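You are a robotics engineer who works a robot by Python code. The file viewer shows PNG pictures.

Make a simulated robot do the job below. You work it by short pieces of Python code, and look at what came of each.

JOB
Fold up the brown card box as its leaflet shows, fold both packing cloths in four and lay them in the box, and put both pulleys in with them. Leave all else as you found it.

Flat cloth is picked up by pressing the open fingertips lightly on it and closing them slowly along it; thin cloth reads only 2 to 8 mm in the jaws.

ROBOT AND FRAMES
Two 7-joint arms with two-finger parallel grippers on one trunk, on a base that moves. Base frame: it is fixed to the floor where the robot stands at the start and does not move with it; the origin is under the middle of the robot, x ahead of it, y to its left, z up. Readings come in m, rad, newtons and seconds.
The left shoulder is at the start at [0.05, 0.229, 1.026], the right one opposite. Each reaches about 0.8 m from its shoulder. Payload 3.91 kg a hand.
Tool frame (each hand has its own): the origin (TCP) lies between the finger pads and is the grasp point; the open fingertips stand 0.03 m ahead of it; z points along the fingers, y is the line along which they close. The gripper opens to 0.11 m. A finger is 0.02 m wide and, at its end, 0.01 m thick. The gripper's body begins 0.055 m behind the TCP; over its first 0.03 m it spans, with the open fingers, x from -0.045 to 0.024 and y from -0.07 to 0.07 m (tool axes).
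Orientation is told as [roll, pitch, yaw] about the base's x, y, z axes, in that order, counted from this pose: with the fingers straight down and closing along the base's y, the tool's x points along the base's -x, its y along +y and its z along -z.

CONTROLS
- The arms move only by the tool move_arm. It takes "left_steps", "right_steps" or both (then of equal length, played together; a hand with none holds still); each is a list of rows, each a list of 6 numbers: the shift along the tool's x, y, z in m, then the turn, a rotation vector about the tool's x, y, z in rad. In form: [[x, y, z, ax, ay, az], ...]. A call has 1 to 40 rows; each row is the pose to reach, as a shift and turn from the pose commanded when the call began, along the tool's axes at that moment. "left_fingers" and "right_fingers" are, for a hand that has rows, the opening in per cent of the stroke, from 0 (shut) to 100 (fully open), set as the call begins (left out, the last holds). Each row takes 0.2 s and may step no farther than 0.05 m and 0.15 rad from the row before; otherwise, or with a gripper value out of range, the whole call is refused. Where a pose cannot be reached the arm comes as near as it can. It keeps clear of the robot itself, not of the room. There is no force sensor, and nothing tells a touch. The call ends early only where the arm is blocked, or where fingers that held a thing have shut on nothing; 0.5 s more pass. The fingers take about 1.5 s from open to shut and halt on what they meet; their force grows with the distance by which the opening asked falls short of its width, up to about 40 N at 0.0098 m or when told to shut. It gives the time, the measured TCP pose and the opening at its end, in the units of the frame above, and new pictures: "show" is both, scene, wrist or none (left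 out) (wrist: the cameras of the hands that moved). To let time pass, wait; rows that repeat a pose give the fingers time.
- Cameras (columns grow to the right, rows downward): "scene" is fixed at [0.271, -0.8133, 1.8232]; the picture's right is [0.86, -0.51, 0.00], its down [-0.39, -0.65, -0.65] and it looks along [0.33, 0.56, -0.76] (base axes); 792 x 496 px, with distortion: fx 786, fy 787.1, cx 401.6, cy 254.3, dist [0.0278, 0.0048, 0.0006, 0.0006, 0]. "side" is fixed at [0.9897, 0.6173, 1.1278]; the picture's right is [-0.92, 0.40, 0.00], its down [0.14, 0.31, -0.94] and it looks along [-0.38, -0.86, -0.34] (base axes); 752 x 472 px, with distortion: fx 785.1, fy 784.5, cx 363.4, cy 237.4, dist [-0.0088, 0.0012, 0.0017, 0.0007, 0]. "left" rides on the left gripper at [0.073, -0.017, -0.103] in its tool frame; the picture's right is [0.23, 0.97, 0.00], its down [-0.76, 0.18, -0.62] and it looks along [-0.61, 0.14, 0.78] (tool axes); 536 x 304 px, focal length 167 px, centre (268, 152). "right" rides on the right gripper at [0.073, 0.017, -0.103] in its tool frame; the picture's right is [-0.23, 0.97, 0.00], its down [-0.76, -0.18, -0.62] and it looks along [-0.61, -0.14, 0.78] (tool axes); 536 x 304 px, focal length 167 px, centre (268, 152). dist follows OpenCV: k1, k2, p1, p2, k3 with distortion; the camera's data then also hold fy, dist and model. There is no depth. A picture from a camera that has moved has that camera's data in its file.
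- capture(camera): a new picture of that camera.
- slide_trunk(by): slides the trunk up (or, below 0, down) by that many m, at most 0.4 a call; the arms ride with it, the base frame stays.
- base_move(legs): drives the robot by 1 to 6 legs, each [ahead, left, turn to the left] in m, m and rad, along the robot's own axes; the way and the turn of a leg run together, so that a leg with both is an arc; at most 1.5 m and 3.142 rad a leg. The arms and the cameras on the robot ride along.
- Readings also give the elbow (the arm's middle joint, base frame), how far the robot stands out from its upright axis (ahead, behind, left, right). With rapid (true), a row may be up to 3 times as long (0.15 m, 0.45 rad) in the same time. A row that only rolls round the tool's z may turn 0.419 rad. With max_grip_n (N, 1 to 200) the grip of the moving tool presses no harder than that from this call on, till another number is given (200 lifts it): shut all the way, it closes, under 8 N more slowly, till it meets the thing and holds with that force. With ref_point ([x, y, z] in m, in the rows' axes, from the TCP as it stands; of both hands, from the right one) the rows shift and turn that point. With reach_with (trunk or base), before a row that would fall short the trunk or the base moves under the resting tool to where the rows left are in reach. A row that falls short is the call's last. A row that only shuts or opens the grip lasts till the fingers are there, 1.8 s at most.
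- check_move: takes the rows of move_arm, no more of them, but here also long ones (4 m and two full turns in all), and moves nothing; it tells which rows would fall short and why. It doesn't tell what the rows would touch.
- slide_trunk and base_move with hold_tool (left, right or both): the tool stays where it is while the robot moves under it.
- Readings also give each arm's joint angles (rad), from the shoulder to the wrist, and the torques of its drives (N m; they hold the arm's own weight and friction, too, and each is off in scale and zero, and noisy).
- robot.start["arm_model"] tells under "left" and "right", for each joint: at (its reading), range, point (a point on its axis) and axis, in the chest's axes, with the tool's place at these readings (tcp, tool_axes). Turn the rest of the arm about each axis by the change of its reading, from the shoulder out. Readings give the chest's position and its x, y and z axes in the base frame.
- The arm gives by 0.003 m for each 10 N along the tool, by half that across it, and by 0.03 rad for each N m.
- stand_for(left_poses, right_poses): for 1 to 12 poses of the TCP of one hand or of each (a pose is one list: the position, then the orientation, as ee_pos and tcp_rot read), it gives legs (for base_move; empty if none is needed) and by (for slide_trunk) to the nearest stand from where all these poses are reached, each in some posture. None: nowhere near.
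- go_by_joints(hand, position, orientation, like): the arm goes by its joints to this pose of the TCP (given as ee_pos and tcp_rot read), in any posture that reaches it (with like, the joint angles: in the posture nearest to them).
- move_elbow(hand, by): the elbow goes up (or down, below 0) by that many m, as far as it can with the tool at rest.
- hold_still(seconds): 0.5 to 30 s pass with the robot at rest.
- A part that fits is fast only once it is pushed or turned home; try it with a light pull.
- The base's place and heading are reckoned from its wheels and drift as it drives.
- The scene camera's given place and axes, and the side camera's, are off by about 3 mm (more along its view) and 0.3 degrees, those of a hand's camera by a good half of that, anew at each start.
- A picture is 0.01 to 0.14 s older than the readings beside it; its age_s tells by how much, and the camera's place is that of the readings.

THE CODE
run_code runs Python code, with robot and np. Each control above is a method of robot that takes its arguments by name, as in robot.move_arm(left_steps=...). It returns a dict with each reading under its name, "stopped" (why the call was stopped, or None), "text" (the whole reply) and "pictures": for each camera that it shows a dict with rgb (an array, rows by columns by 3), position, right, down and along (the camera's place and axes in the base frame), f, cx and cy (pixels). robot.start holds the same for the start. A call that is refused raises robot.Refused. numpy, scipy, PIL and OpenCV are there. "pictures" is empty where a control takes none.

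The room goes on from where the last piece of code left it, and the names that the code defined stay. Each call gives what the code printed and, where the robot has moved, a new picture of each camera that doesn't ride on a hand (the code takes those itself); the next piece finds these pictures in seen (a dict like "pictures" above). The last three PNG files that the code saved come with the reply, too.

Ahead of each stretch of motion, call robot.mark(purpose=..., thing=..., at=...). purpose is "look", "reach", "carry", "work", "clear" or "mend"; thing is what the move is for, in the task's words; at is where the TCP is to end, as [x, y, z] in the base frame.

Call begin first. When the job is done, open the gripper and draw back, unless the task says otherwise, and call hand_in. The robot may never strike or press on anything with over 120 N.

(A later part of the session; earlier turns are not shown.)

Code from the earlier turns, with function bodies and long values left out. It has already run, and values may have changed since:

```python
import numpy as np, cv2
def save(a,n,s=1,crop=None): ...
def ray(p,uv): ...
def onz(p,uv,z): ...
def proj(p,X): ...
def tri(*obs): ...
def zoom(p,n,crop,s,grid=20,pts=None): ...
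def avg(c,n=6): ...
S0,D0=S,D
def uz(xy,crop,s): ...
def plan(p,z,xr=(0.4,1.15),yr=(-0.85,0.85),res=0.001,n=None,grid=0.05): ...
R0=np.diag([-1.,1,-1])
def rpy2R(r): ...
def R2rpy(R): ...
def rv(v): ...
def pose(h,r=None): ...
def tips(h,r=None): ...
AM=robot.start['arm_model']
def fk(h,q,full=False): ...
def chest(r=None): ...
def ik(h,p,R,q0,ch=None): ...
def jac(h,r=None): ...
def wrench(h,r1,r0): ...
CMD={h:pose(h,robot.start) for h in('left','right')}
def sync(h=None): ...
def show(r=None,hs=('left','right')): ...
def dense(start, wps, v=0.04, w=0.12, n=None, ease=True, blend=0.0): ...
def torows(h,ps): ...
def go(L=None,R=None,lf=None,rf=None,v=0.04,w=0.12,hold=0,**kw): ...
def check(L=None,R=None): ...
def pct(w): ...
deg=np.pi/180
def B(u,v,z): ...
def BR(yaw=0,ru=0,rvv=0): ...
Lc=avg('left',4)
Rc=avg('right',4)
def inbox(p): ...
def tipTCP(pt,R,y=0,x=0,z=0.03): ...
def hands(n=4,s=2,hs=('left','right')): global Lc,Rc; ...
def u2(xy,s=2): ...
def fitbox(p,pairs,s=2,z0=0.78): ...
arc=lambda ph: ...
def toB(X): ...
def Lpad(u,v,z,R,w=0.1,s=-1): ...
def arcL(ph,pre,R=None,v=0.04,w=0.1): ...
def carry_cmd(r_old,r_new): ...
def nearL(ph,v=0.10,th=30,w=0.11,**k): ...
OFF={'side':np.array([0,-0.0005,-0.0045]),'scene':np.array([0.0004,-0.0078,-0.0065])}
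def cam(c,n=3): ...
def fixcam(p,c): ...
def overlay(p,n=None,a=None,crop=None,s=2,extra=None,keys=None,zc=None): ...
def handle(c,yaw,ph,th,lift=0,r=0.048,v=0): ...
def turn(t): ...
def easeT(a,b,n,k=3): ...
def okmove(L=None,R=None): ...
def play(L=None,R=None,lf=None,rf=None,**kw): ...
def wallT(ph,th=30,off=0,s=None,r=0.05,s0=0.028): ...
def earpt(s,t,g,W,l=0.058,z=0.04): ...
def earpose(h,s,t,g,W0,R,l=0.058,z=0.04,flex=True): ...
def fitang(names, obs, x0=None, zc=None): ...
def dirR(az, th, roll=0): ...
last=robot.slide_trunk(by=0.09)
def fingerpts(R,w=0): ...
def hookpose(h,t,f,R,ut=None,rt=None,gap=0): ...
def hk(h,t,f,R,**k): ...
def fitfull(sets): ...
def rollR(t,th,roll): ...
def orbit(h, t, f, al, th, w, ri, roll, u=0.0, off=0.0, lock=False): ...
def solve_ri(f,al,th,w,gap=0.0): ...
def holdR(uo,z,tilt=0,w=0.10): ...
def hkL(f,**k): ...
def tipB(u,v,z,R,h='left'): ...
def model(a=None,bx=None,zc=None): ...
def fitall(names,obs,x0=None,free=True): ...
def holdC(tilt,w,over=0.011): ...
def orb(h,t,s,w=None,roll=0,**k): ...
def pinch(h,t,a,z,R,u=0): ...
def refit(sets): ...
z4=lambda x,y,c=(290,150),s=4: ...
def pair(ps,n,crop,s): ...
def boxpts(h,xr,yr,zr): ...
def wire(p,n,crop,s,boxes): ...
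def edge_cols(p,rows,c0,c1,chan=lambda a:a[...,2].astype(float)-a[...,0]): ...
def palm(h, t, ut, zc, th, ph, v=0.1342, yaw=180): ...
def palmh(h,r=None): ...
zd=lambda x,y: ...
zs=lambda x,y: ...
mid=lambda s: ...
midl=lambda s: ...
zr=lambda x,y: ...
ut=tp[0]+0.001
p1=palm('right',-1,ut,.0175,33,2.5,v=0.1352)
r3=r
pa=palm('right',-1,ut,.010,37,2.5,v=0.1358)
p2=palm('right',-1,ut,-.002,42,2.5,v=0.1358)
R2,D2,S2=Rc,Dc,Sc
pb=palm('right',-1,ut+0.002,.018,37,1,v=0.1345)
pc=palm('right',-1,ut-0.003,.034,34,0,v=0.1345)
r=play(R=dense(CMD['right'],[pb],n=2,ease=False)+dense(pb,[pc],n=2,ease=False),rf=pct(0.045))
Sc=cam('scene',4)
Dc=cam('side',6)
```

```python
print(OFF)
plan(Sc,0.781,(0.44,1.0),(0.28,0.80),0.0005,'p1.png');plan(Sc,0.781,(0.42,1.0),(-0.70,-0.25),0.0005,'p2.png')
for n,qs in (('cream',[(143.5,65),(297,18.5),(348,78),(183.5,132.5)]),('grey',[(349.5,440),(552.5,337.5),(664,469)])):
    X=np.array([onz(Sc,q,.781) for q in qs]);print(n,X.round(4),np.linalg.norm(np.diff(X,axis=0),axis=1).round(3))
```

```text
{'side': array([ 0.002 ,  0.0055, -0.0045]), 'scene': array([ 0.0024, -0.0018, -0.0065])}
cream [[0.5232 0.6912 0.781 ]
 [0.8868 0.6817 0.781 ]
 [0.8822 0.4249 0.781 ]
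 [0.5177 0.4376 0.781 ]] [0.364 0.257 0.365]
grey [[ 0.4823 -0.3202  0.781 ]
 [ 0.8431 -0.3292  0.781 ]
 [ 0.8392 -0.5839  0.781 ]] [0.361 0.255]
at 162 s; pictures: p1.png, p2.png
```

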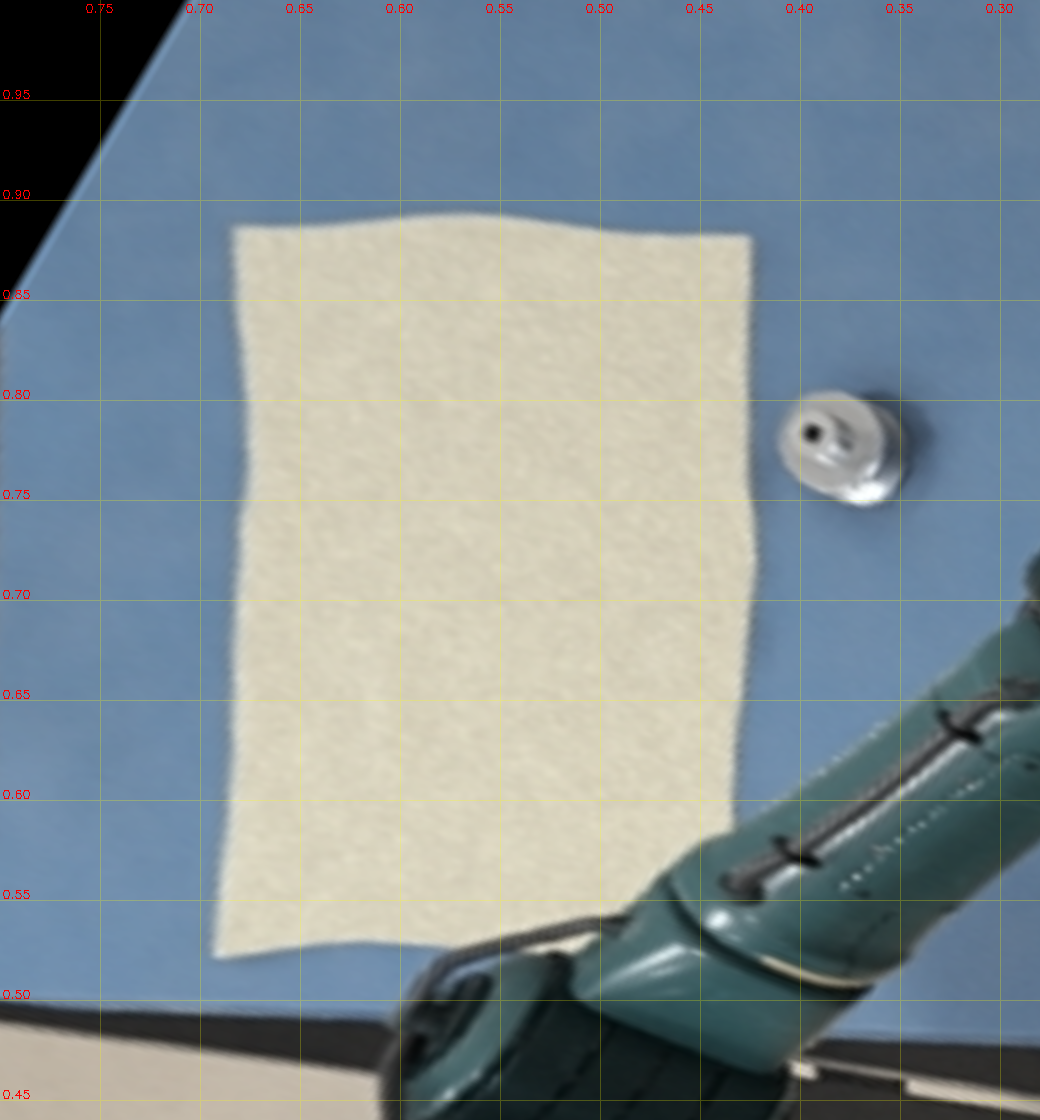

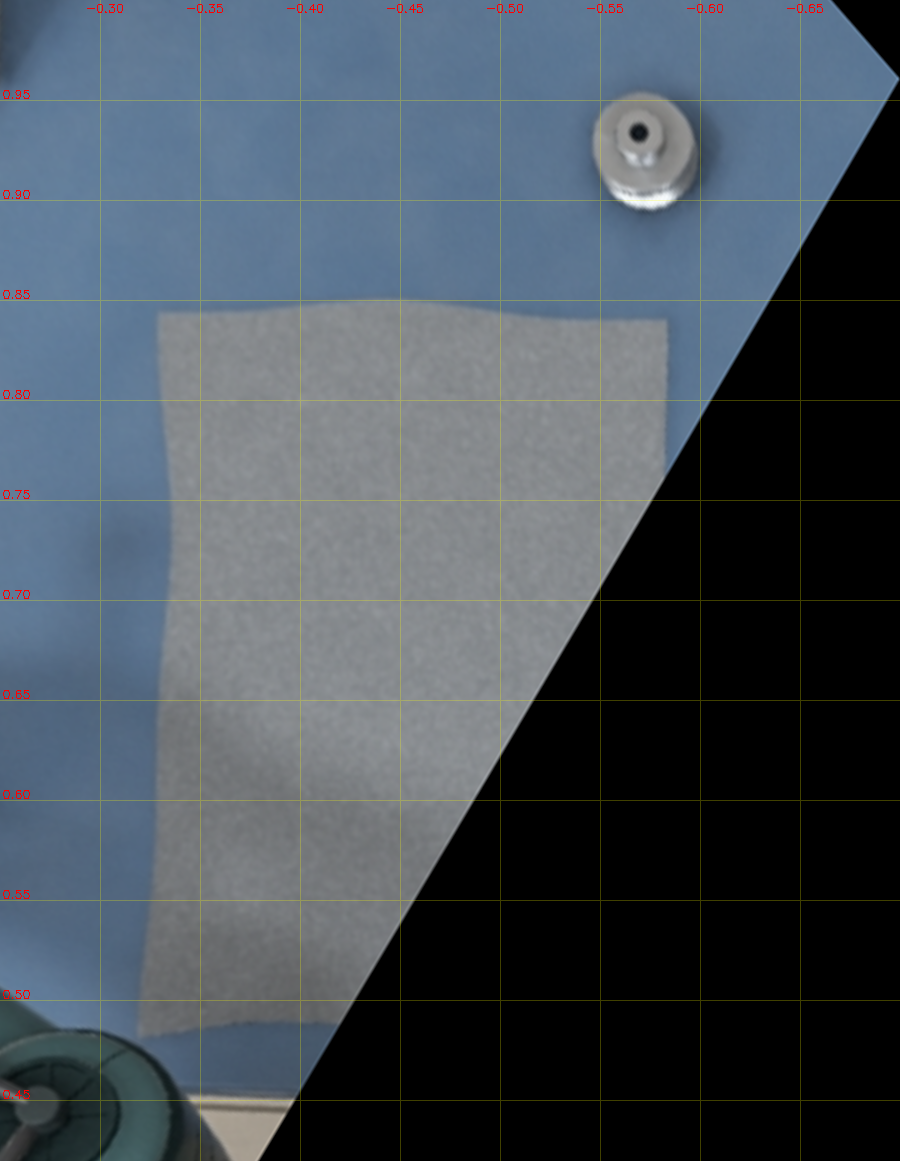

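```python
def chestAt(b,z=1.118):
    A=rv([0,0,b[2]]);return (np.array([b[0],b[1],z])+A@[-0.003,0.0015,0],A)
def WRot(yaw,lean=0,az=0):
    # tool down with world yaw; the wrist leans by lean deg toward heading az
    ax=np.array([-np.sin(az*deg),np.cos(az*deg),0]);return rv(ax*lean*deg)@rv([0,0,yaw*deg])@R0
def T(x,y,zt,R): return (tipTCP([x,y,zt],R),R)
def ikpath(h,Ps,b,q,z=1.118,pr=True):
    rg=np.array(AM[h]['range']);o=[]
    for P in Ps:
        q,e1,e2=ik(h,P[0],P[1],q,chestAt(b,z));m=np.minimum(q-rg[:,0],rg[:,1]-q);o.append(q)
        if pr: print(' ',h,P[0].round(3),q.round(2),'err',round(e1,4),round(e2,3),'margin j%d %.2f'%(m.argmin()+1,m.min()))
    return q
B1=(0.245,0.39,25*deg);B2=(0.20,-0.29,-25*deg)
qL=np.array(last['left_joint angles']);qR=np.array(last['right_joint angles'])
for z in (1.118,1.19):
  print('z',z)
  def first(x,y,yaw,s): return [T(x,y,.90,WRot(yaw)),T(x,y,.78,WRot(yaw)),T(x,y-s*.03,.93,WRot(yaw)),T(x,y+s*.05,.86,WRot(yaw,18,90*s)),T(x,y+s*.11,.80,WRot(yaw,35,90*s))]
  q=ikpath('left',first(.58,.559,-2,-1)+[T(.705,.51,.78,WRot(-92)),T(.68,.48,1.0,WRot(-92))],B1,qL,z)
  q2=ikpath('right',first(.833,.553,178,-1),B1,qR,z)
  q=ikpath('left',[T(.61,-.10,1.05,WRot(-175)),T(.61,-.10,.96,WRot(-175)),T(.60,0,.88,WRot(-175,12,95)),T(.595,.07,.80,WRot(-175,25,95))]+first(.79,-.458,178,1)+[T(.665,-.41,.78,WRot(-92)),T(.665,-.41,1.0,WRot(-92))],B2,q,z)
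  q2=ikpath('right',first(.54,-.452,178,1)+[T(.92,-.572,.785,WRot(180,35,180))],B2,q2,z)
```

```text
z 1.118
  left [0.58  0.559 0.93 ] [ 1.16  0.24 -1.13  1.87  1.26 -1.99  1.01] err 0.0 0.0 margin j6 0.02
  left [0.58  0.559 0.81 ] [ 0.99  0.29 -1.31  1.8   1.04 -1.75  0.91] err 0.0 0.0 margin j6 0.26
  left [0.58  0.589 0.96 ] [ 1.25  0.32 -1.12  1.88  1.37 -1.99  0.98] err 0.0 0.0 margin j6 0.02
  left [0.58  0.5   0.889] [ 1.31 -0.02 -1.49  1.71  1.22 -1.99  1.21] err 0.0 0.0 margin j6 0.02
  left [0.58  0.432 0.825] [ 1.28 -0.38 -1.78  1.34  1.18 -1.99  1.27] err 0.0031 0.018 margin j6 0.02
  left [0.705 0.51  0.81 ] [ 1.31 -0.08 -1.59  1.11  1.34 -1.46 -0.83] err 0.0 0.0 margin j2 0.32
  left [0.68 0.48 1.03] [ 1.66 -0.1  -1.35  1.24  1.59 -1.8  -0.68] err 0.0 0.0 margin j6 0.20
  right [0.833 0.553 0.93 ] [ 1.41  0.18 -1.18  0.88 -1.93  1.74  1.11] err 0.0 0.0 margin j6 0.27
  right [0.833 0.553 0.81 ] [ 1.24  0.14 -1.24  0.76 -2.    1.52  1.06] err 0.0 0.0 margin j6 0.49
  right [0.833 0.583 0.96 ] [ 1.5   0.04 -1.18  0.68 -1.92  1.75  1.06] err 0.0 0.0 margin j6 0.26
  right [0.833 0.494 0.889] [ 1.16  0.53 -1.03  1.31 -1.86  1.5   1.12] err 0.0 0.0 margin j6 0.51
  right [0.833 0.426 0.825] [ 0.83  0.78 -0.87  1.45 -1.69  1.16  0.87] err 0.0 0.0 margin j6 0.85
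  left [ 0.61 -0.1   1.08] [ 1.93  1.45 -1.37  2.21  1.97 -1.99 -1.77] err 0.0 0.0 margin j6 0.02
  left [ 0.61 -0.1   0.99] [ 1.77  1.56 -1.53  2.33  1.75 -1.75 -1.83] err 0.0 0.0 margin j4 0.18
  left [0.599 0.006 0.909] [ 1.73  2.07 -1.76  2.26  1.64 -1.44 -2.42] err 0.0 0.0 margin j4 0.25
  left [0.594 0.083 0.827] [ 1.84  2.23 -2.06  1.93  1.75 -1.28 -2.96] err 0.0 0.0 margin j7 0.04
  left [ 0.79  -0.458  0.93 ] [ 1.71  0.15 -1.9   0.83  1.88 -1.44 -2.1 ] err 0.0 0.0 margin j2 0.55
  left [ 0.79  -0.458  0.81 ] [ 1.49  0.09 -1.95  0.7   1.82 -1.26 -2.15] err 0.0 0.0 margin j2 0.49
  left [ 0.79  -0.488  0.96 ] [ 1.72  0.01 -1.87  0.6   1.9  -1.52 -2.18] err 0.0 0.0 margin j2 0.41
  left [ 0.79  -0.399  0.889] [ 1.63  0.56 -1.84  1.29  1.83 -1.08 -2.08] err 0.0 0.0 margin j3 0.73
  left [ 0.79  -0.331  0.825] [ 1.39  0.86 -1.74  1.44  1.94 -0.76 -2.39] err 0.0 0.0 margin j7 0.61
  left [ 0.665 -0.41   0.81 ] [ 1.64  0.37 -2.05  1.55  1.65 -1.12 -0.02] err 0.0 0.0 margin j3 0.52
  left [ 0.665 -0.41   1.03 ] [ 1.99  0.43 -1.83  1.57  1.95 -1.51 -0.09] err 0.0 0.0 margin j6 0.50
  right [ 0.54  -0.452  0.93 ] [ 1.29  0.27 -1.27  1.85 -1.78  1.86  1.11] err 0.0 0.0 margin j6 0.15
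  right [ 0.54  -0.452  0.81 ] [ 1.11  0.29 -1.45  1.78 -2.    1.64  1.04] err 0.0 0.0 margin j6 0.36
  right [ 0.54  -0.482  0.96 ] [ 1.35  0.34 -1.23  1.86 -1.7   1.89  1.07] err 0.0 0.0 margin j6 0.12
  right [ 0.54  -0.393  0.889] [ 1.33 -0.04 -1.51  1.68 -1.9   1.96  1.28] err 0.0 0.0 margin j6 0.04
  right [ 0.54  -0.325  0.825] [ 1.27 -0.38 -1.77  1.33 -1.98  1.99  1.33] err 0.0054 0.03 margin j2 0.02
  right [ 0.903 -0.572  0.81 ] [ 1.3  -0.28 -1.59  0.13 -1.67  0.6  -0.01] err 0.0429 0.114 margin j4 0.10
z 1.19
  left [0.58  0.559 0.93 ] [ 0.91  0.21 -1.09  1.84  0.98 -1.99  0.87] err 0.0 0.0 margin j6 0.02
  left [0.58  0.559 0.81 ] [ 0.76  0.25 -1.23  1.68  0.8  -1.7   0.76] err 0.0 0.0 margin j6 0.30
  left [0.58  0.589 0.96 ] [ 1.01  0.3  -1.08  1.88  1.11 -1.99  0.87] err 0.0 0.0 margin j6 0.02
  left [0.58  0.5   0.889] [ 1.06 -0.02 -1.47  1.64  0.93 -1.99  1.1 ] err 0.0 0.0 margin j6 0.02
  left [0.58  0.432 0.825] [ 0.99 -0.38 -1.75  1.18  0.83 -1.99  1.14] err 0.0018 0.01 margin j6 0.02
  left [0.705 0.51  0.81 ] [ 1.12 -0.13 -1.53  0.96  1.15 -1.4  -0.93] err 0.0 0.0 margin j2 0.27
  left [0.68 0.48 1.03] [ 1.44 -0.1  -1.31  1.3   1.37 -1.8  -0.68] err 0.0 0.0 margin j6 0.21
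  right [0.833 0.553 0.93 ] [ 1.3   0.16 -1.21  0.84 -1.98  1.62  1.09] err 0.0 0.0 margin j6 0.39
  right [0.833 0.553 0.81 ] [ 1.16  0.03 -1.26  0.52 -2.03  1.36  0.95] err 0.0 0.0 margin j2 0.43
  right [0.833 0.583 0.96 ] [ 1.38  0.04 -1.21  0.67 -1.97  1.63  1.05] err 0.0 0.0 margin j6 0.37
  right [0.833 0.494 0.889] [ 1.06  0.51 -1.07  1.24 -1.9   1.36  1.06] err 0.0 0.0 margin j6 0.65
  right [0.833 0.426 0.825] [ 0.75  0.72 -0.9   1.31 -1.69  1.04  0.74] err 0.0 0.0 margin j6 0.97
  left [ 0.61 -0.1   1.08] [ 1.52  1.54 -1.2   2.32  1.79 -1.81 -1.82] err 0.0 0.0 margin j4 0.20
  left [ 0.61 -0.1   0.99] [ 1.34  1.58 -1.39  2.36  1.54 -1.54 -1.84] err 0.0 0.0 margin j4 0.16
  left [0.599 0.006 0.909] [ 1.29  1.97 -1.73  2.21  1.57 -1.03 -2.44] err 0.0 0.0 margin j4 0.30
  left [0.594 0.083 0.827] [ 2.09  2.28 -2.35  1.83  1.57 -1.24 -2.98] err 0.003 0.03 margin j7 0.02
  left [ 0.79  -0.458  0.93 ] [ 1.61  0.12 -1.99  0.79  1.9  -1.3  -2.12] err 0.0 0.0 margin j2 0.52
  left [ 0.79  -0.458  0.81 ] [ 1.33 -0.04 -2.01  0.42  1.88 -1.18 -2.29] err 0.0 0.0 margin j2 0.36
  left [ 0.79  -0.488  0.96 ] [ 1.62 -0.   -1.96  0.6   1.93 -1.39 -2.18] err 0.0 0.0 margin j2 0.40
  left [ 0.79  -0.399  0.889] [ 1.54  0.51 -1.94  1.22  1.85 -0.93 -2.14] err 0.0 0.0 margin j3 0.63
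  left [ 0.79  -0.331  0.825] [ 1.26  0.78 -1.77  1.29  2.   -0.65 -2.54] err 0.0 0.0 margin j7 0.46
  left [ 0.665 -0.41   0.81 ] [ 1.48  0.33 -2.06  1.43  1.55 -1.04 -0.04] err 0.0 0.0 margin j3 0.50
  left [ 0.665 -0.41   1.03 ] [ 1.86  0.44 -1.86  1.62  1.83 -1.4  -0.05] err 0.0 0.0 margin j6 0.61
  right [ 0.54  -0.452  0.93 ] [ 1.15  0.28 -1.34  1.83 -1.94  1.76  1.06] err 0.0 0.0 margin j6 0.24
  right [ 0.54  -0.452  0.81 ] [ 0.99  0.28 -1.5   1.66 -2.14  1.53  0.97] err 0.0 0.0 margin j6 0.48
  right [ 0.54  -0.482  0.96 ] [ 1.21  0.36 -1.3   1.86 -1.86  1.79  1.02] err 0.0 0.0 margin j6 0.21
  right [ 0.54  -0.393  0.889] [ 1.17 -0.03 -1.58  1.62 -2.09  1.89  1.23] err 0.0 0.0 margin j6 0.12
  right [ 0.54  -0.325  0.825] [ 0.98 -0.38 -1.72  1.17 -2.35  1.99  1.19] err 0.0042 0.023 margin j2 0.02
  right [ 0.903 -0.572  0.81 ] [ 1.18 -0.26 -1.51  0.13 -1.81  0.48  0.01] err 0.063 0.134 margin j4 0.10
at 162 s; pictures: none, as the robot has not moved
```

```python
def base(r=None): return np.array((r or last)['robot x, y, heading'],float)
def mapb(P,b,b0=None):
    b0=base() if b0 is None else b0
    A=rv([0,0,b0[2]-b[2]]);return (np.r_[b0[:2],0]+A@(P[0]-np.r_[b[:2],0]),A@P[1])
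print([k for k in last if 'robot' in k]);print(base())
B1=np.array([0.245,0.39,25*deg])
pL,RL=CMD['left'];pR,RR=CMD['right']
def fold1(x,y,yaw,s,tl=22,sw=.035): return [T(x,y,.885,WRot(yaw)),T(x,y,.78,WRot(yaw)),T(x,y-s*sw,.925,WRot(yaw)),T(x,y+s*.03,.88,WRot(yaw,tl/2,90*s)),T(x,y+s*.11,.795,WRot(yaw,tl,90*s)),T(x,y+s*.15,.81,WRot(yaw,tl,90*s)),T(x,y+s*.12,.88,WRot(yaw))]
for b in [B1,(0.245,0.39,20*deg),(0.245,0.36,25*deg)]:
  b=np.array(b)
  Lp=[(pL+[0,0,.11],RL)]+[mapb(P,b) for P in fold1(.58,.559,-2,-1)]
  Rp=[(pR+[-.03,0,.07],BR(180,0,-20))]+[mapb(P,b) for P in fold1(.833,.553,178,-1)]
  print(b,okmove(Lp,Rp))
```

```text
['robot x, y, heading']
[ 0.0965 -0.0188  0.008 ]
[0.245      0.39       0.43633231] (True, 'every row is in reach')
[0.245      0.39       0.34906585] (True, 'every row is in reach')
[0.245      0.36       0.43633231] (True, 'every row is in reach')
at 162 s; pictures: scene, side
```

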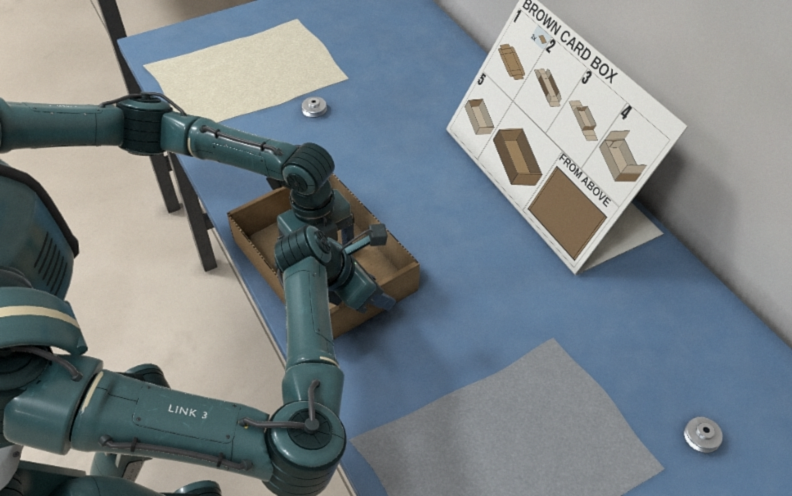

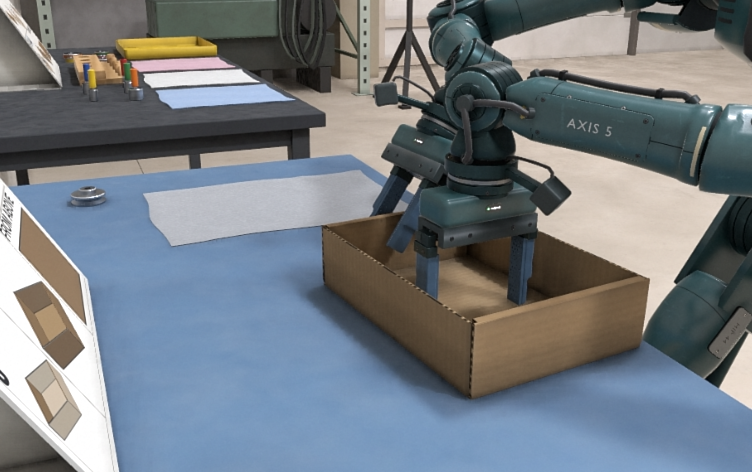

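```python
B1=np.array([0.24,0.38,25*deg])
PL=mapb(T(.58,.559,.885,WRot(-2)),B1);PR=mapb(T(.833,.553,.885,WRot(178)),B1);print(PL[0],PR[0])
Lw=[(pL+[0,0,.035],RL),(pL+[-.005,0,.095],WRot(-78)),(np.r_[(pL[:2]*.5+PL[0][:2]*.5),.915],WRot(-52)),PL]
Rw=[(pR+[-.005,0,.05],BR(180,0,-24)),(pR+[.015,.002,.07],BR(172,0,-14)),PR]
robot.mark(purpose='clear',thing='brown card box',at=PL[0].tolist())
r=go(Lw,Rw,lf=pct(.05),rf=pct(.05),v=0.035,w=0.12)
def legto(b,b0=None):
    b0=base() if b0 is None else b0
    th=b[2]-b0[2];d=(rv([0,0,-b0[2]])@np.r_[b[:2]-b0[:2],0])[:2]
    V=np.eye(2) if abs(th)<1e-4 else np.array([[np.sin(th),-(1-np.cos(th))],[1-np.cos(th),np.sin(th)]])/th
    a=np.linalg.solve(V,d);return [float(a[0]),float(a[1]),float(th)]
Sbox=cam('scene',4);Dbox=cam('side',4)
if not r['stopped']:
    lg=legto(B1);print(lg)
    robot.mark(purpose='reach',thing='cream packing cloth',at=[.58,.559,.915])
    last=robot.base_move(legs=[lg]);print(last['text']);sync()
    hands()
zoom(Dbox,'d.png',(280,150,680,420),3)
```

```text
[0.48013273 0.00280861 0.915     ] [ 0.7077845 -0.107734   0.915    ]
t 166.2 stopped None
  left [0.4805 0.0038 0.9145] err mm [ 0.4  1.  -0.5] rot err [-0.004  0.002  0.002] w 0.0503 
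     q [1.36, 0.337, -1.388, 1.859, 1.412, -1.73, 1.021] tq [11.69, -0.11, 5.87, 1.09, 0.07, 0.0, -0.05] elb [0.435, 0.298, 1.059]
  right [ 0.7072 -0.1069  0.9133] err mm [-0.6  0.8 -1.7] rot err [-0.007  0.001  0.004] w 0.0503 
     q [1.443, 0.133, -1.306, 0.78, -1.841, 1.658, 1.086] tq [18.49, -0.23, 2.83, 1.85, 0.0, 0.05, -0.05] elb [0.4542, -0.2661, 1.0841]
[0.22959707042123398, 0.3601259252685057, 0.4283323129985824]
t: 170.1
left_ee_pos: [0.5802, 0.5645, 0.9144]
left_tcp_rot: [-0.003, 0.0, -0.028]
left_gripper_width: 0.0503
left_joint angles: [1.36, 0.337, -1.389, 1.859, 1.412, -1.73, 1.021]
left_joint torques: [11.53, -0.58, 5.92, 1.37, 0.11, -0.05, 0.03]
left_elbow: [0.415, 0.8121, 1.0592]
right_ee_pos: [0.8323, 0.5593, 0.9134]
right_tcp_rot: [0.007, 0.002, 3.115]
right_gripper_width: 0.0503
right_joint angles: [1.443, 0.133, -1.306, 0.782, -1.841, 1.658, 1.087]
right_joint torques: [18.21, -0.53, 2.74, 2.03, -0.02, 0.02, -0.03]
right_elbow: [0.669, 0.3091, 1.084]
trunk travel left (down, up): [-0.338, 0.165]
robot x, y, heading: [0.2373, 0.3862, 0.441]
stands out: [0.7, 0.3, 0.37, 0.32]
chest position: [0.2381, 0.3831, 1.1182]
chest axes: [[0.9046, 0.4262, 0.0], [-0.4262, 0.9046, -0.0001], [0.0, 0.0001, 1.0]]
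at 170 s; pictures: scene, side, l.png, r.png, d.png
```

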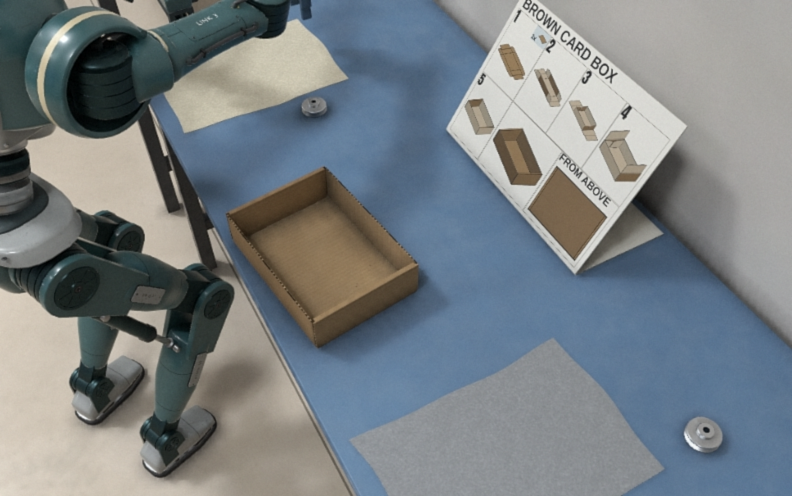

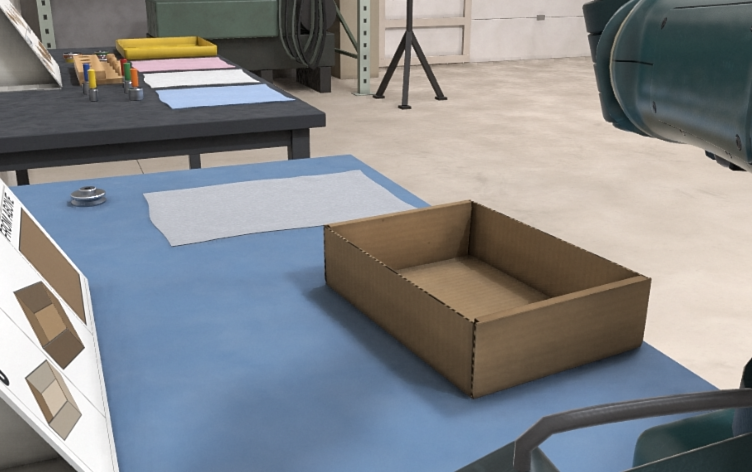

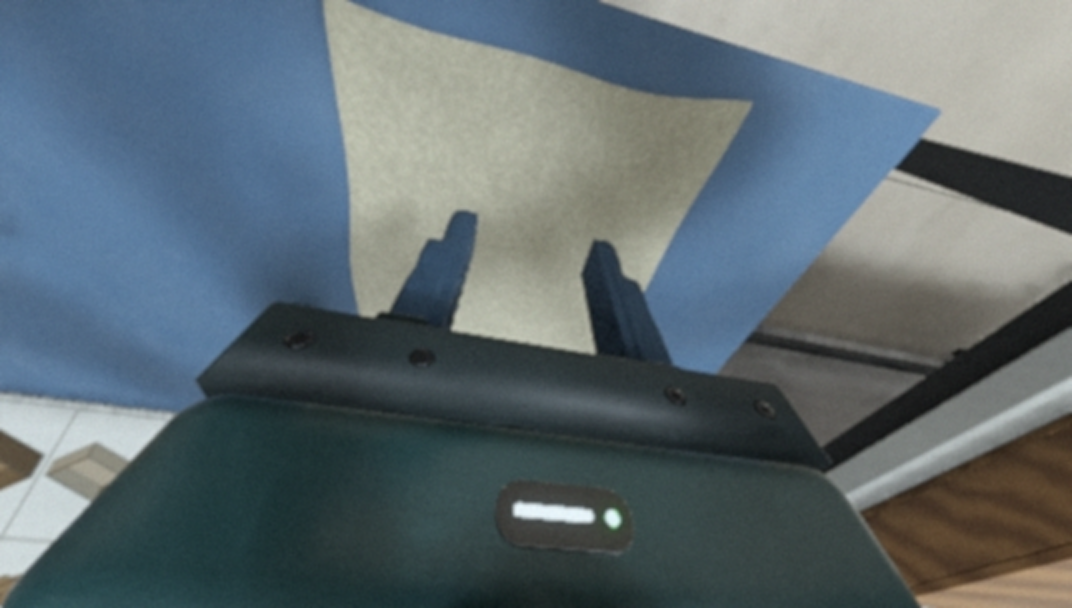

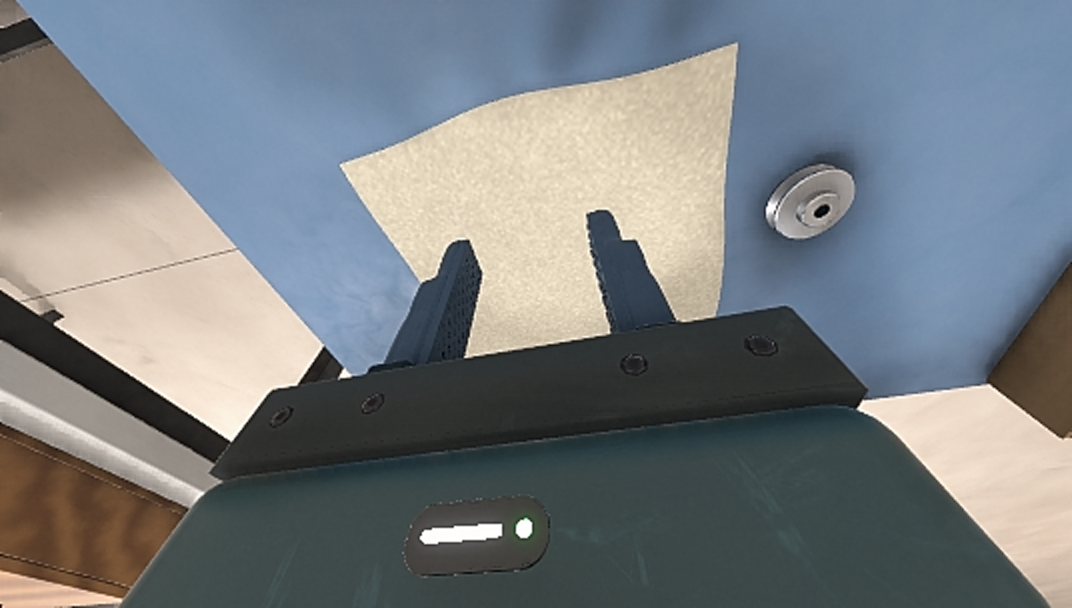

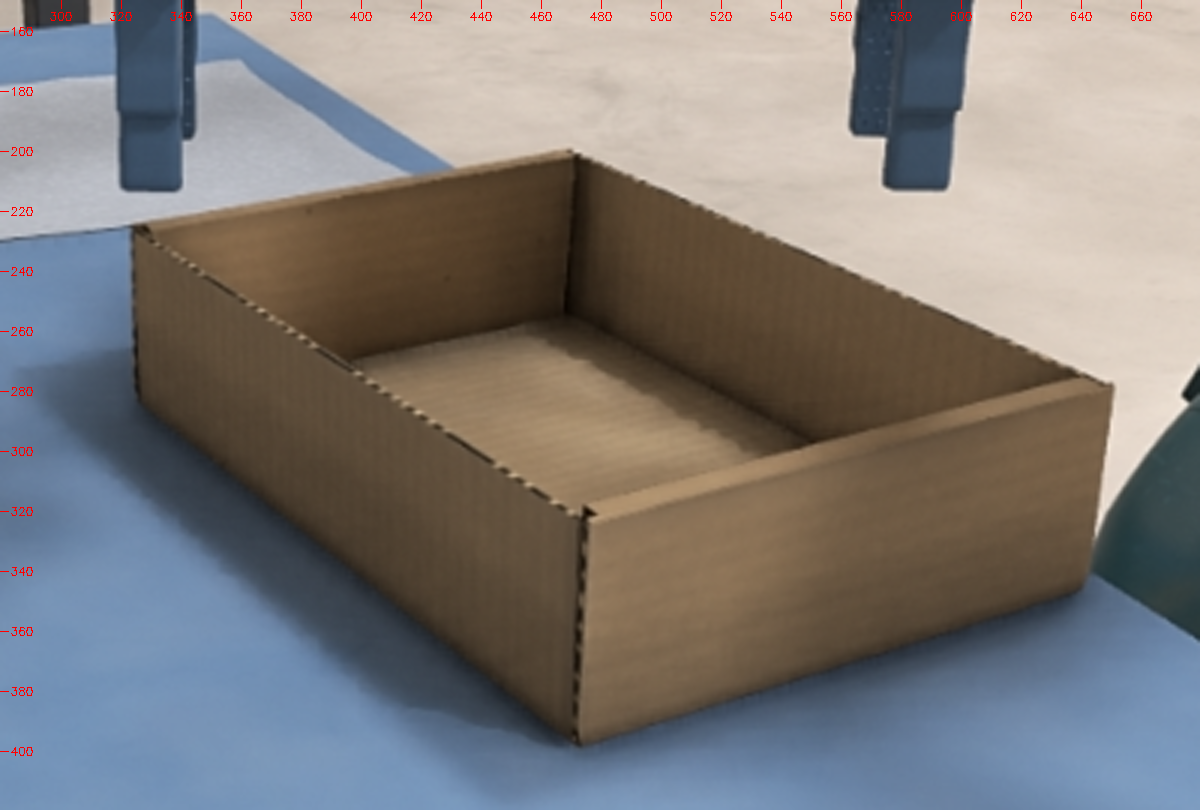

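```python
plan(Lc,0.780,(0.46,0.80),(0.36,0.76),0.0005,'p1.png');plan(Rc,0.782,(0.62,0.96),(0.32,0.72),0.0005,'p2.png')
def clothmask(p,z,xr,yr,res=0.001,kind='cream'):
    im=plan(p,z,xr,yr,res,None,0).astype(float);return (im[...,0]-im[...,2]*0.86),np.arange(xr[1],xr[0],-res),np.arange(yr[1],yr[0],-res)
def spans(p,z,xs,yr):
    o=[]
    for x in xs:
        g,_,ys=clothmask(p,z,(x-.002,x+.002),yr,0.0005);g=g.mean(0);d=np.convolve(np.diff(g),np.hanning(9),'same');d[:10]=0;d[-10:]=0
        o.append((x,ys[d.argmax()]-.00025,ys[d.argmin()]-.00025))
    o=np.array(o);return np.c_[o,o[:,1:].mean(1),o[:,1]-o[:,2]]
print(spans(Lc,.780,[.54,.56,.58,.60,.63,.66,.70],(.40,.74)).round(4))
print(spans(Rc,.782,[.875,.85,.83,.81,.78],(.405,.72)).round(4))
print(toB(onz(Lc,(376,50.5),.78))*0+onz(Lc,(375.7,50.3),.78),onz(Rc,(170,81.5),.782),onz(Rc,(368.5,21),.782))
```

```text
[[0.54   0.6828 0.4323 0.5575 0.2505]
 [0.56   0.6808 0.4328 0.5568 0.248 ]
 [0.58   0.6783 0.4328 0.5555 0.2455]
 [0.6    0.6768 0.4328 0.5548 0.244 ]
 [0.63   0.6758 0.4308 0.5533 0.245 ]
 [0.66   0.4823 0.4263 0.4543 0.056 ]
 [0.7    0.4653 0.4233 0.4443 0.042 ]]
[[0.875  0.6843 0.4318 0.558  0.2525]
 [0.85   0.6838 0.4313 0.5575 0.2525]
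 [0.83   0.6823 0.4318 0.557  0.2505]
 [0.81   0.6798 0.4323 0.556  0.2475]
 [0.78   0.5078 0.4313 0.4695 0.0765]]
[0.50970456 0.68363805 0.78      ] [0.87431361 0.68308935 0.782     ] [0.87467447 0.43150678 0.782     ]
at 170 s; pictures: p1.png, p2.png
```

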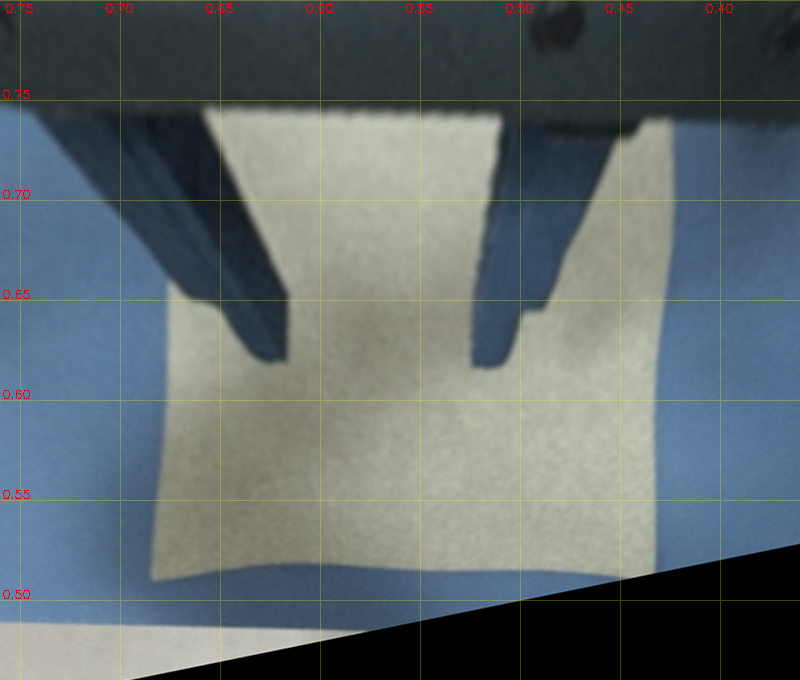

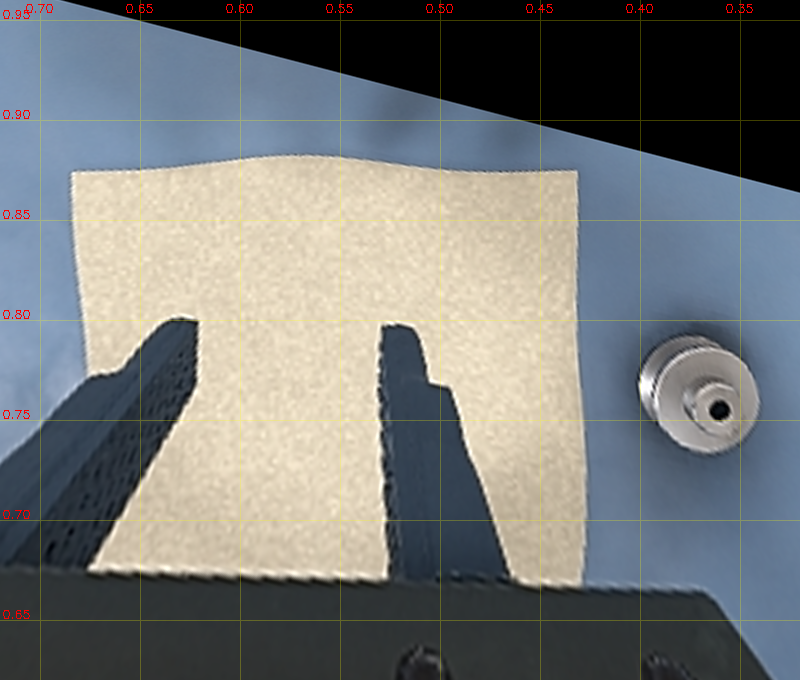

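```python
for h,P in(('left',Lc),('right',Rc)):
    t=tips(h);print(h,P['position'],proj(P,t).round(1))
    zoom(P,h[0]+'.png',(205,90,335,170),9,grid=10,pts=t)
```

```text
left [0.507  0.5486 1.0191] [[240.6 128.3]
 [243.6 108.4]
 [229.8 126.1]
 [231.8 105.9]
 [292.3 138.5]
 [299.4 120.5]
 [302.1 140.5]
 [309.8 122.7]]
right [0.9044 0.5407 1.017 ] [[244.5 138.7]
 [237.4 120.5]
 [234.6 140.6]
 [226.9 122.8]
 [296.6 128.4]
 [293.7 108.4]
 [307.6 126.3]
 [305.6 105.9]]
at 170 s; pictures: l.png, r.png
```

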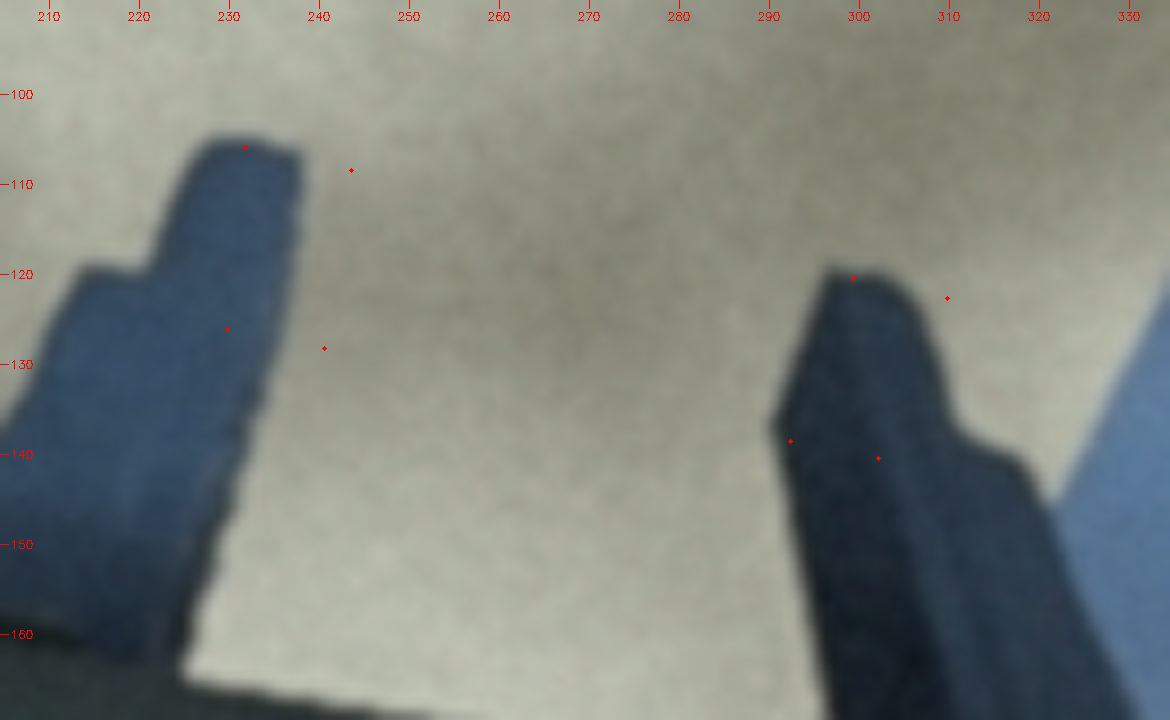

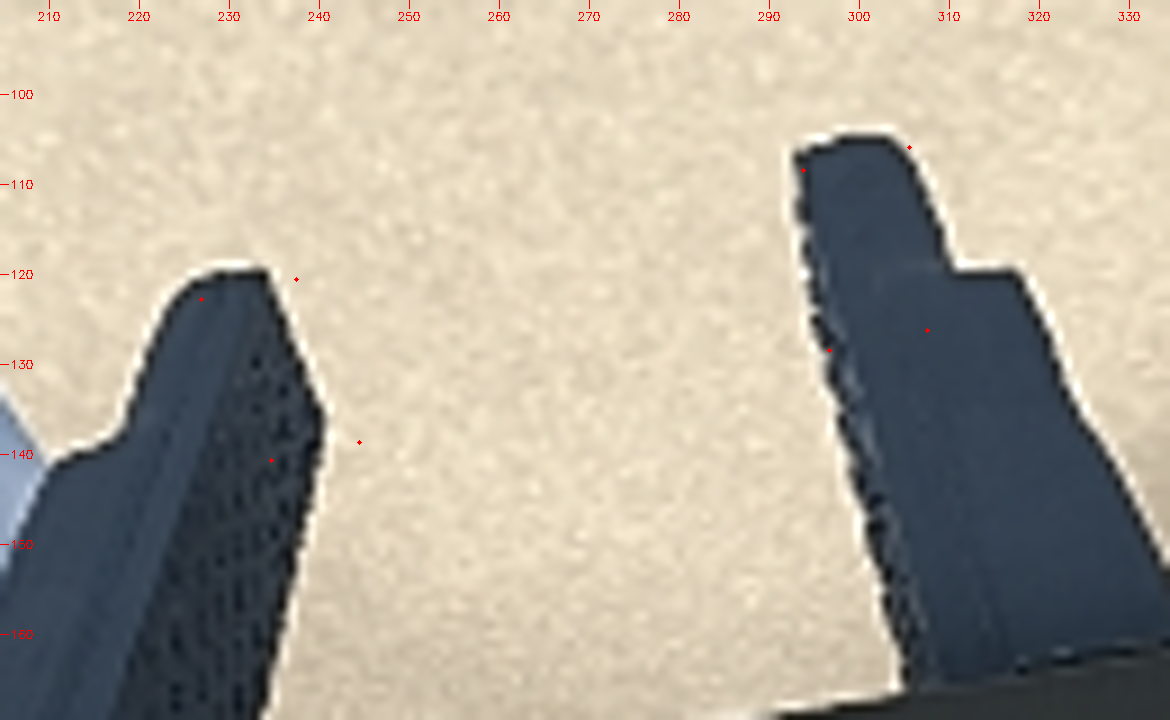

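```python
HOFF={'left':0.003,'right':0.002}
def hands(n=4,s=2,hs=('left','right')):
    global Lc,Rc
    for h in hs:
        p=avg(h,n);p['position']=np.array(p['position'])+pose(h)[1][:,1]*HOFF[h];save(p['rgb'],h[0]+'.png',s)
        if h=='left':Lc=p
        else:Rc=p
sync()
gL=np.array([.567,.5595]);gR=np.array([.823,.5552]);RL=WRot(-1);RR=WRot(179)
def down(h,g,R,z):
    a=(np.r_[g,z+0.022],R);return dense(CMD[h],[a],0.03,0.12,n=4)+[(np.r_[g,z+dz],R) for dz in(.011,.004,0)]
robot.mark(purpose='reach',thing='cream packing cloth',at=[*gL,.807])
r0=last
r=play(down('left',gL,RL,.807),down('right',gR,RR,.809))
print(wrench('left',r,r0),wrench('right',r,r0))
hands()
```

```text
t 172.1 stopped None
  left [0.5669 0.5599 0.809 ] err mm [-0.1  0.4  2. ] rot err [ 0.002 -0.002 -0.004] w 0.0503 
     q [1.18, 0.349, -1.531, 1.833, 1.19, -1.573, 1.014] tq [9.68, -0.56, 4.05, 1.91, 0.1, 0.06, 0.05] elb [0.398, 0.808, 1.0049]
  right [0.823  0.5557 0.8118] err mm [0.  0.5 2.8] rot err [ 0.002 -0.003 -0.   ] w 0.0503 
     q [1.283, 0.134, -1.361, 0.768, -1.892, 1.478, 1.077] tq [14.43, -0.75, 2.04, 1.84, -0.08, -0.4, -0.03] elb [0.6599, 0.3048, 1.034]
(array([-2.2, -0.8, -3.9]), array([-1.85,  0.02, -1.87,  0.54, -0.01,  0.11,  0.02])) (array([ 0.7,  1.9, -7.3]), array([-3.78, -0.22, -0.7 , -0.19, -0.06, -0.42,  0.  ]))
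at 172 s; pictures: scene, side, l.png, r.png
```

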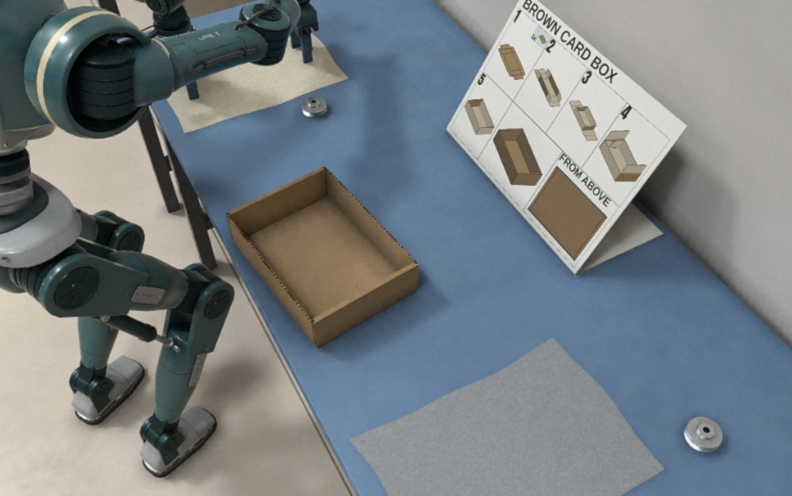

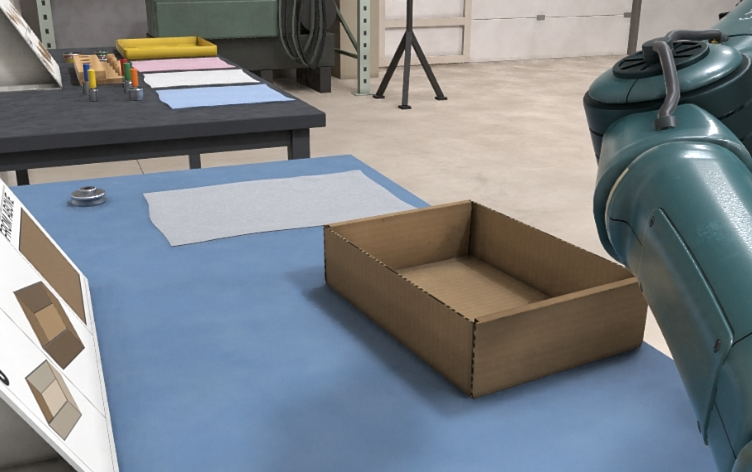

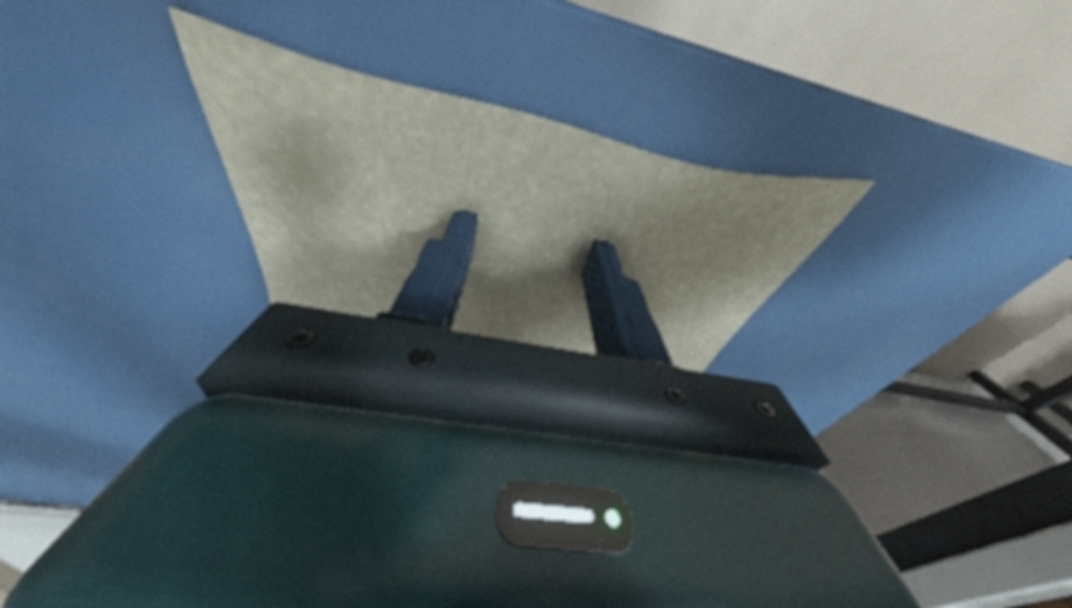

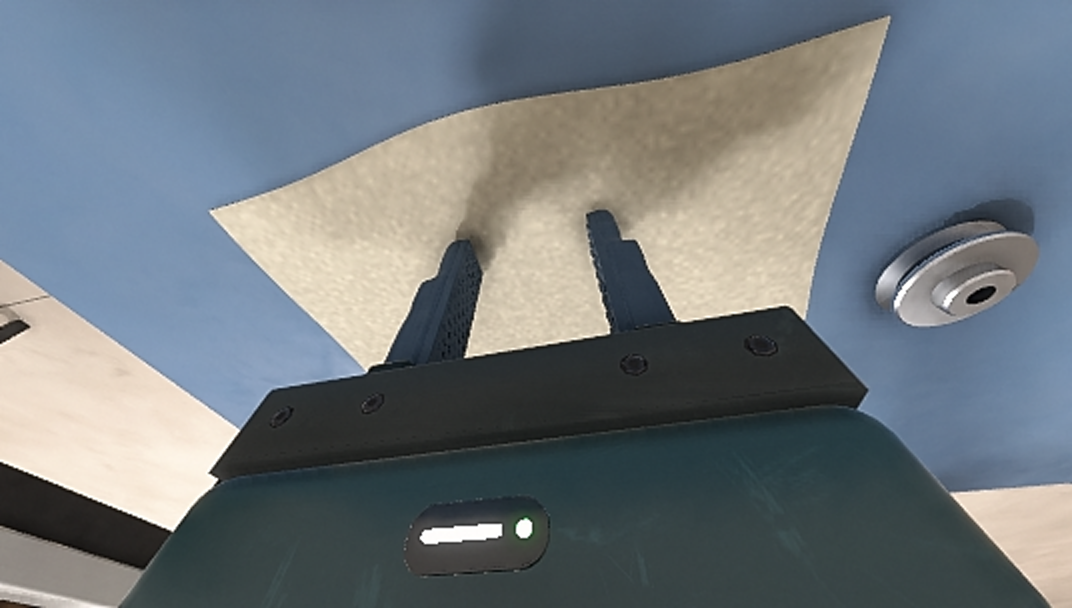

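```python
print(spans(Lc,.779,[.53,.55,.567],(.40,.72)).round(4));print(spans(Rc,.7818,[.86,.84,.823],(.415,.72)).round(4))
pul1=dict(Rc)
robot.mark(purpose='work',thing='cream packing cloth',at=[*gL,.807])
r=play([CMD['left']]*16,[CMD['right']]*16,lf=0,rf=0,max_grip_n=7.5)
hands()
```

```text
[[0.53   0.6863 0.4353 0.5608 0.251 ]
 [0.55   0.6843 0.4353 0.5598 0.249 ]
 [0.567  0.6823 0.4358 0.559  0.2465]]
[[0.86   0.6828 0.4293 0.556  0.2535]
 [0.84   0.6813 0.4293 0.5553 0.252 ]
 [0.823  0.6798 0.4298 0.5548 0.25  ]]
t 178.6 stopped None
  left [0.567  0.5592 0.8091] err mm [ 0.  -0.3  2.1] rot err [ 0.004 -0.003 -0.004] w 0.0022 
     q [1.178, 0.347, -1.531, 1.834, 1.185, -1.574, 1.018] tq [9.3, 0.05, 3.88, 1.64, 0.09, -0.01, 0.03] elb [0.398, 0.808, 1.0049]
  right [0.8226 0.556  0.8118] err mm [-0.4  0.8  2.8] rot err [ 0.005 -0.005  0.005] w 0.0022 
     q [1.283, 0.136, -1.361, 0.775, -1.892, 1.477, 1.075] tq [14.72, -0.47, 1.87, 1.36, -0.08, -0.11, -0.02] elb [0.661, 0.304, 1.0339]
at 179 s; pictures: scene, side, l.png, r.png
```

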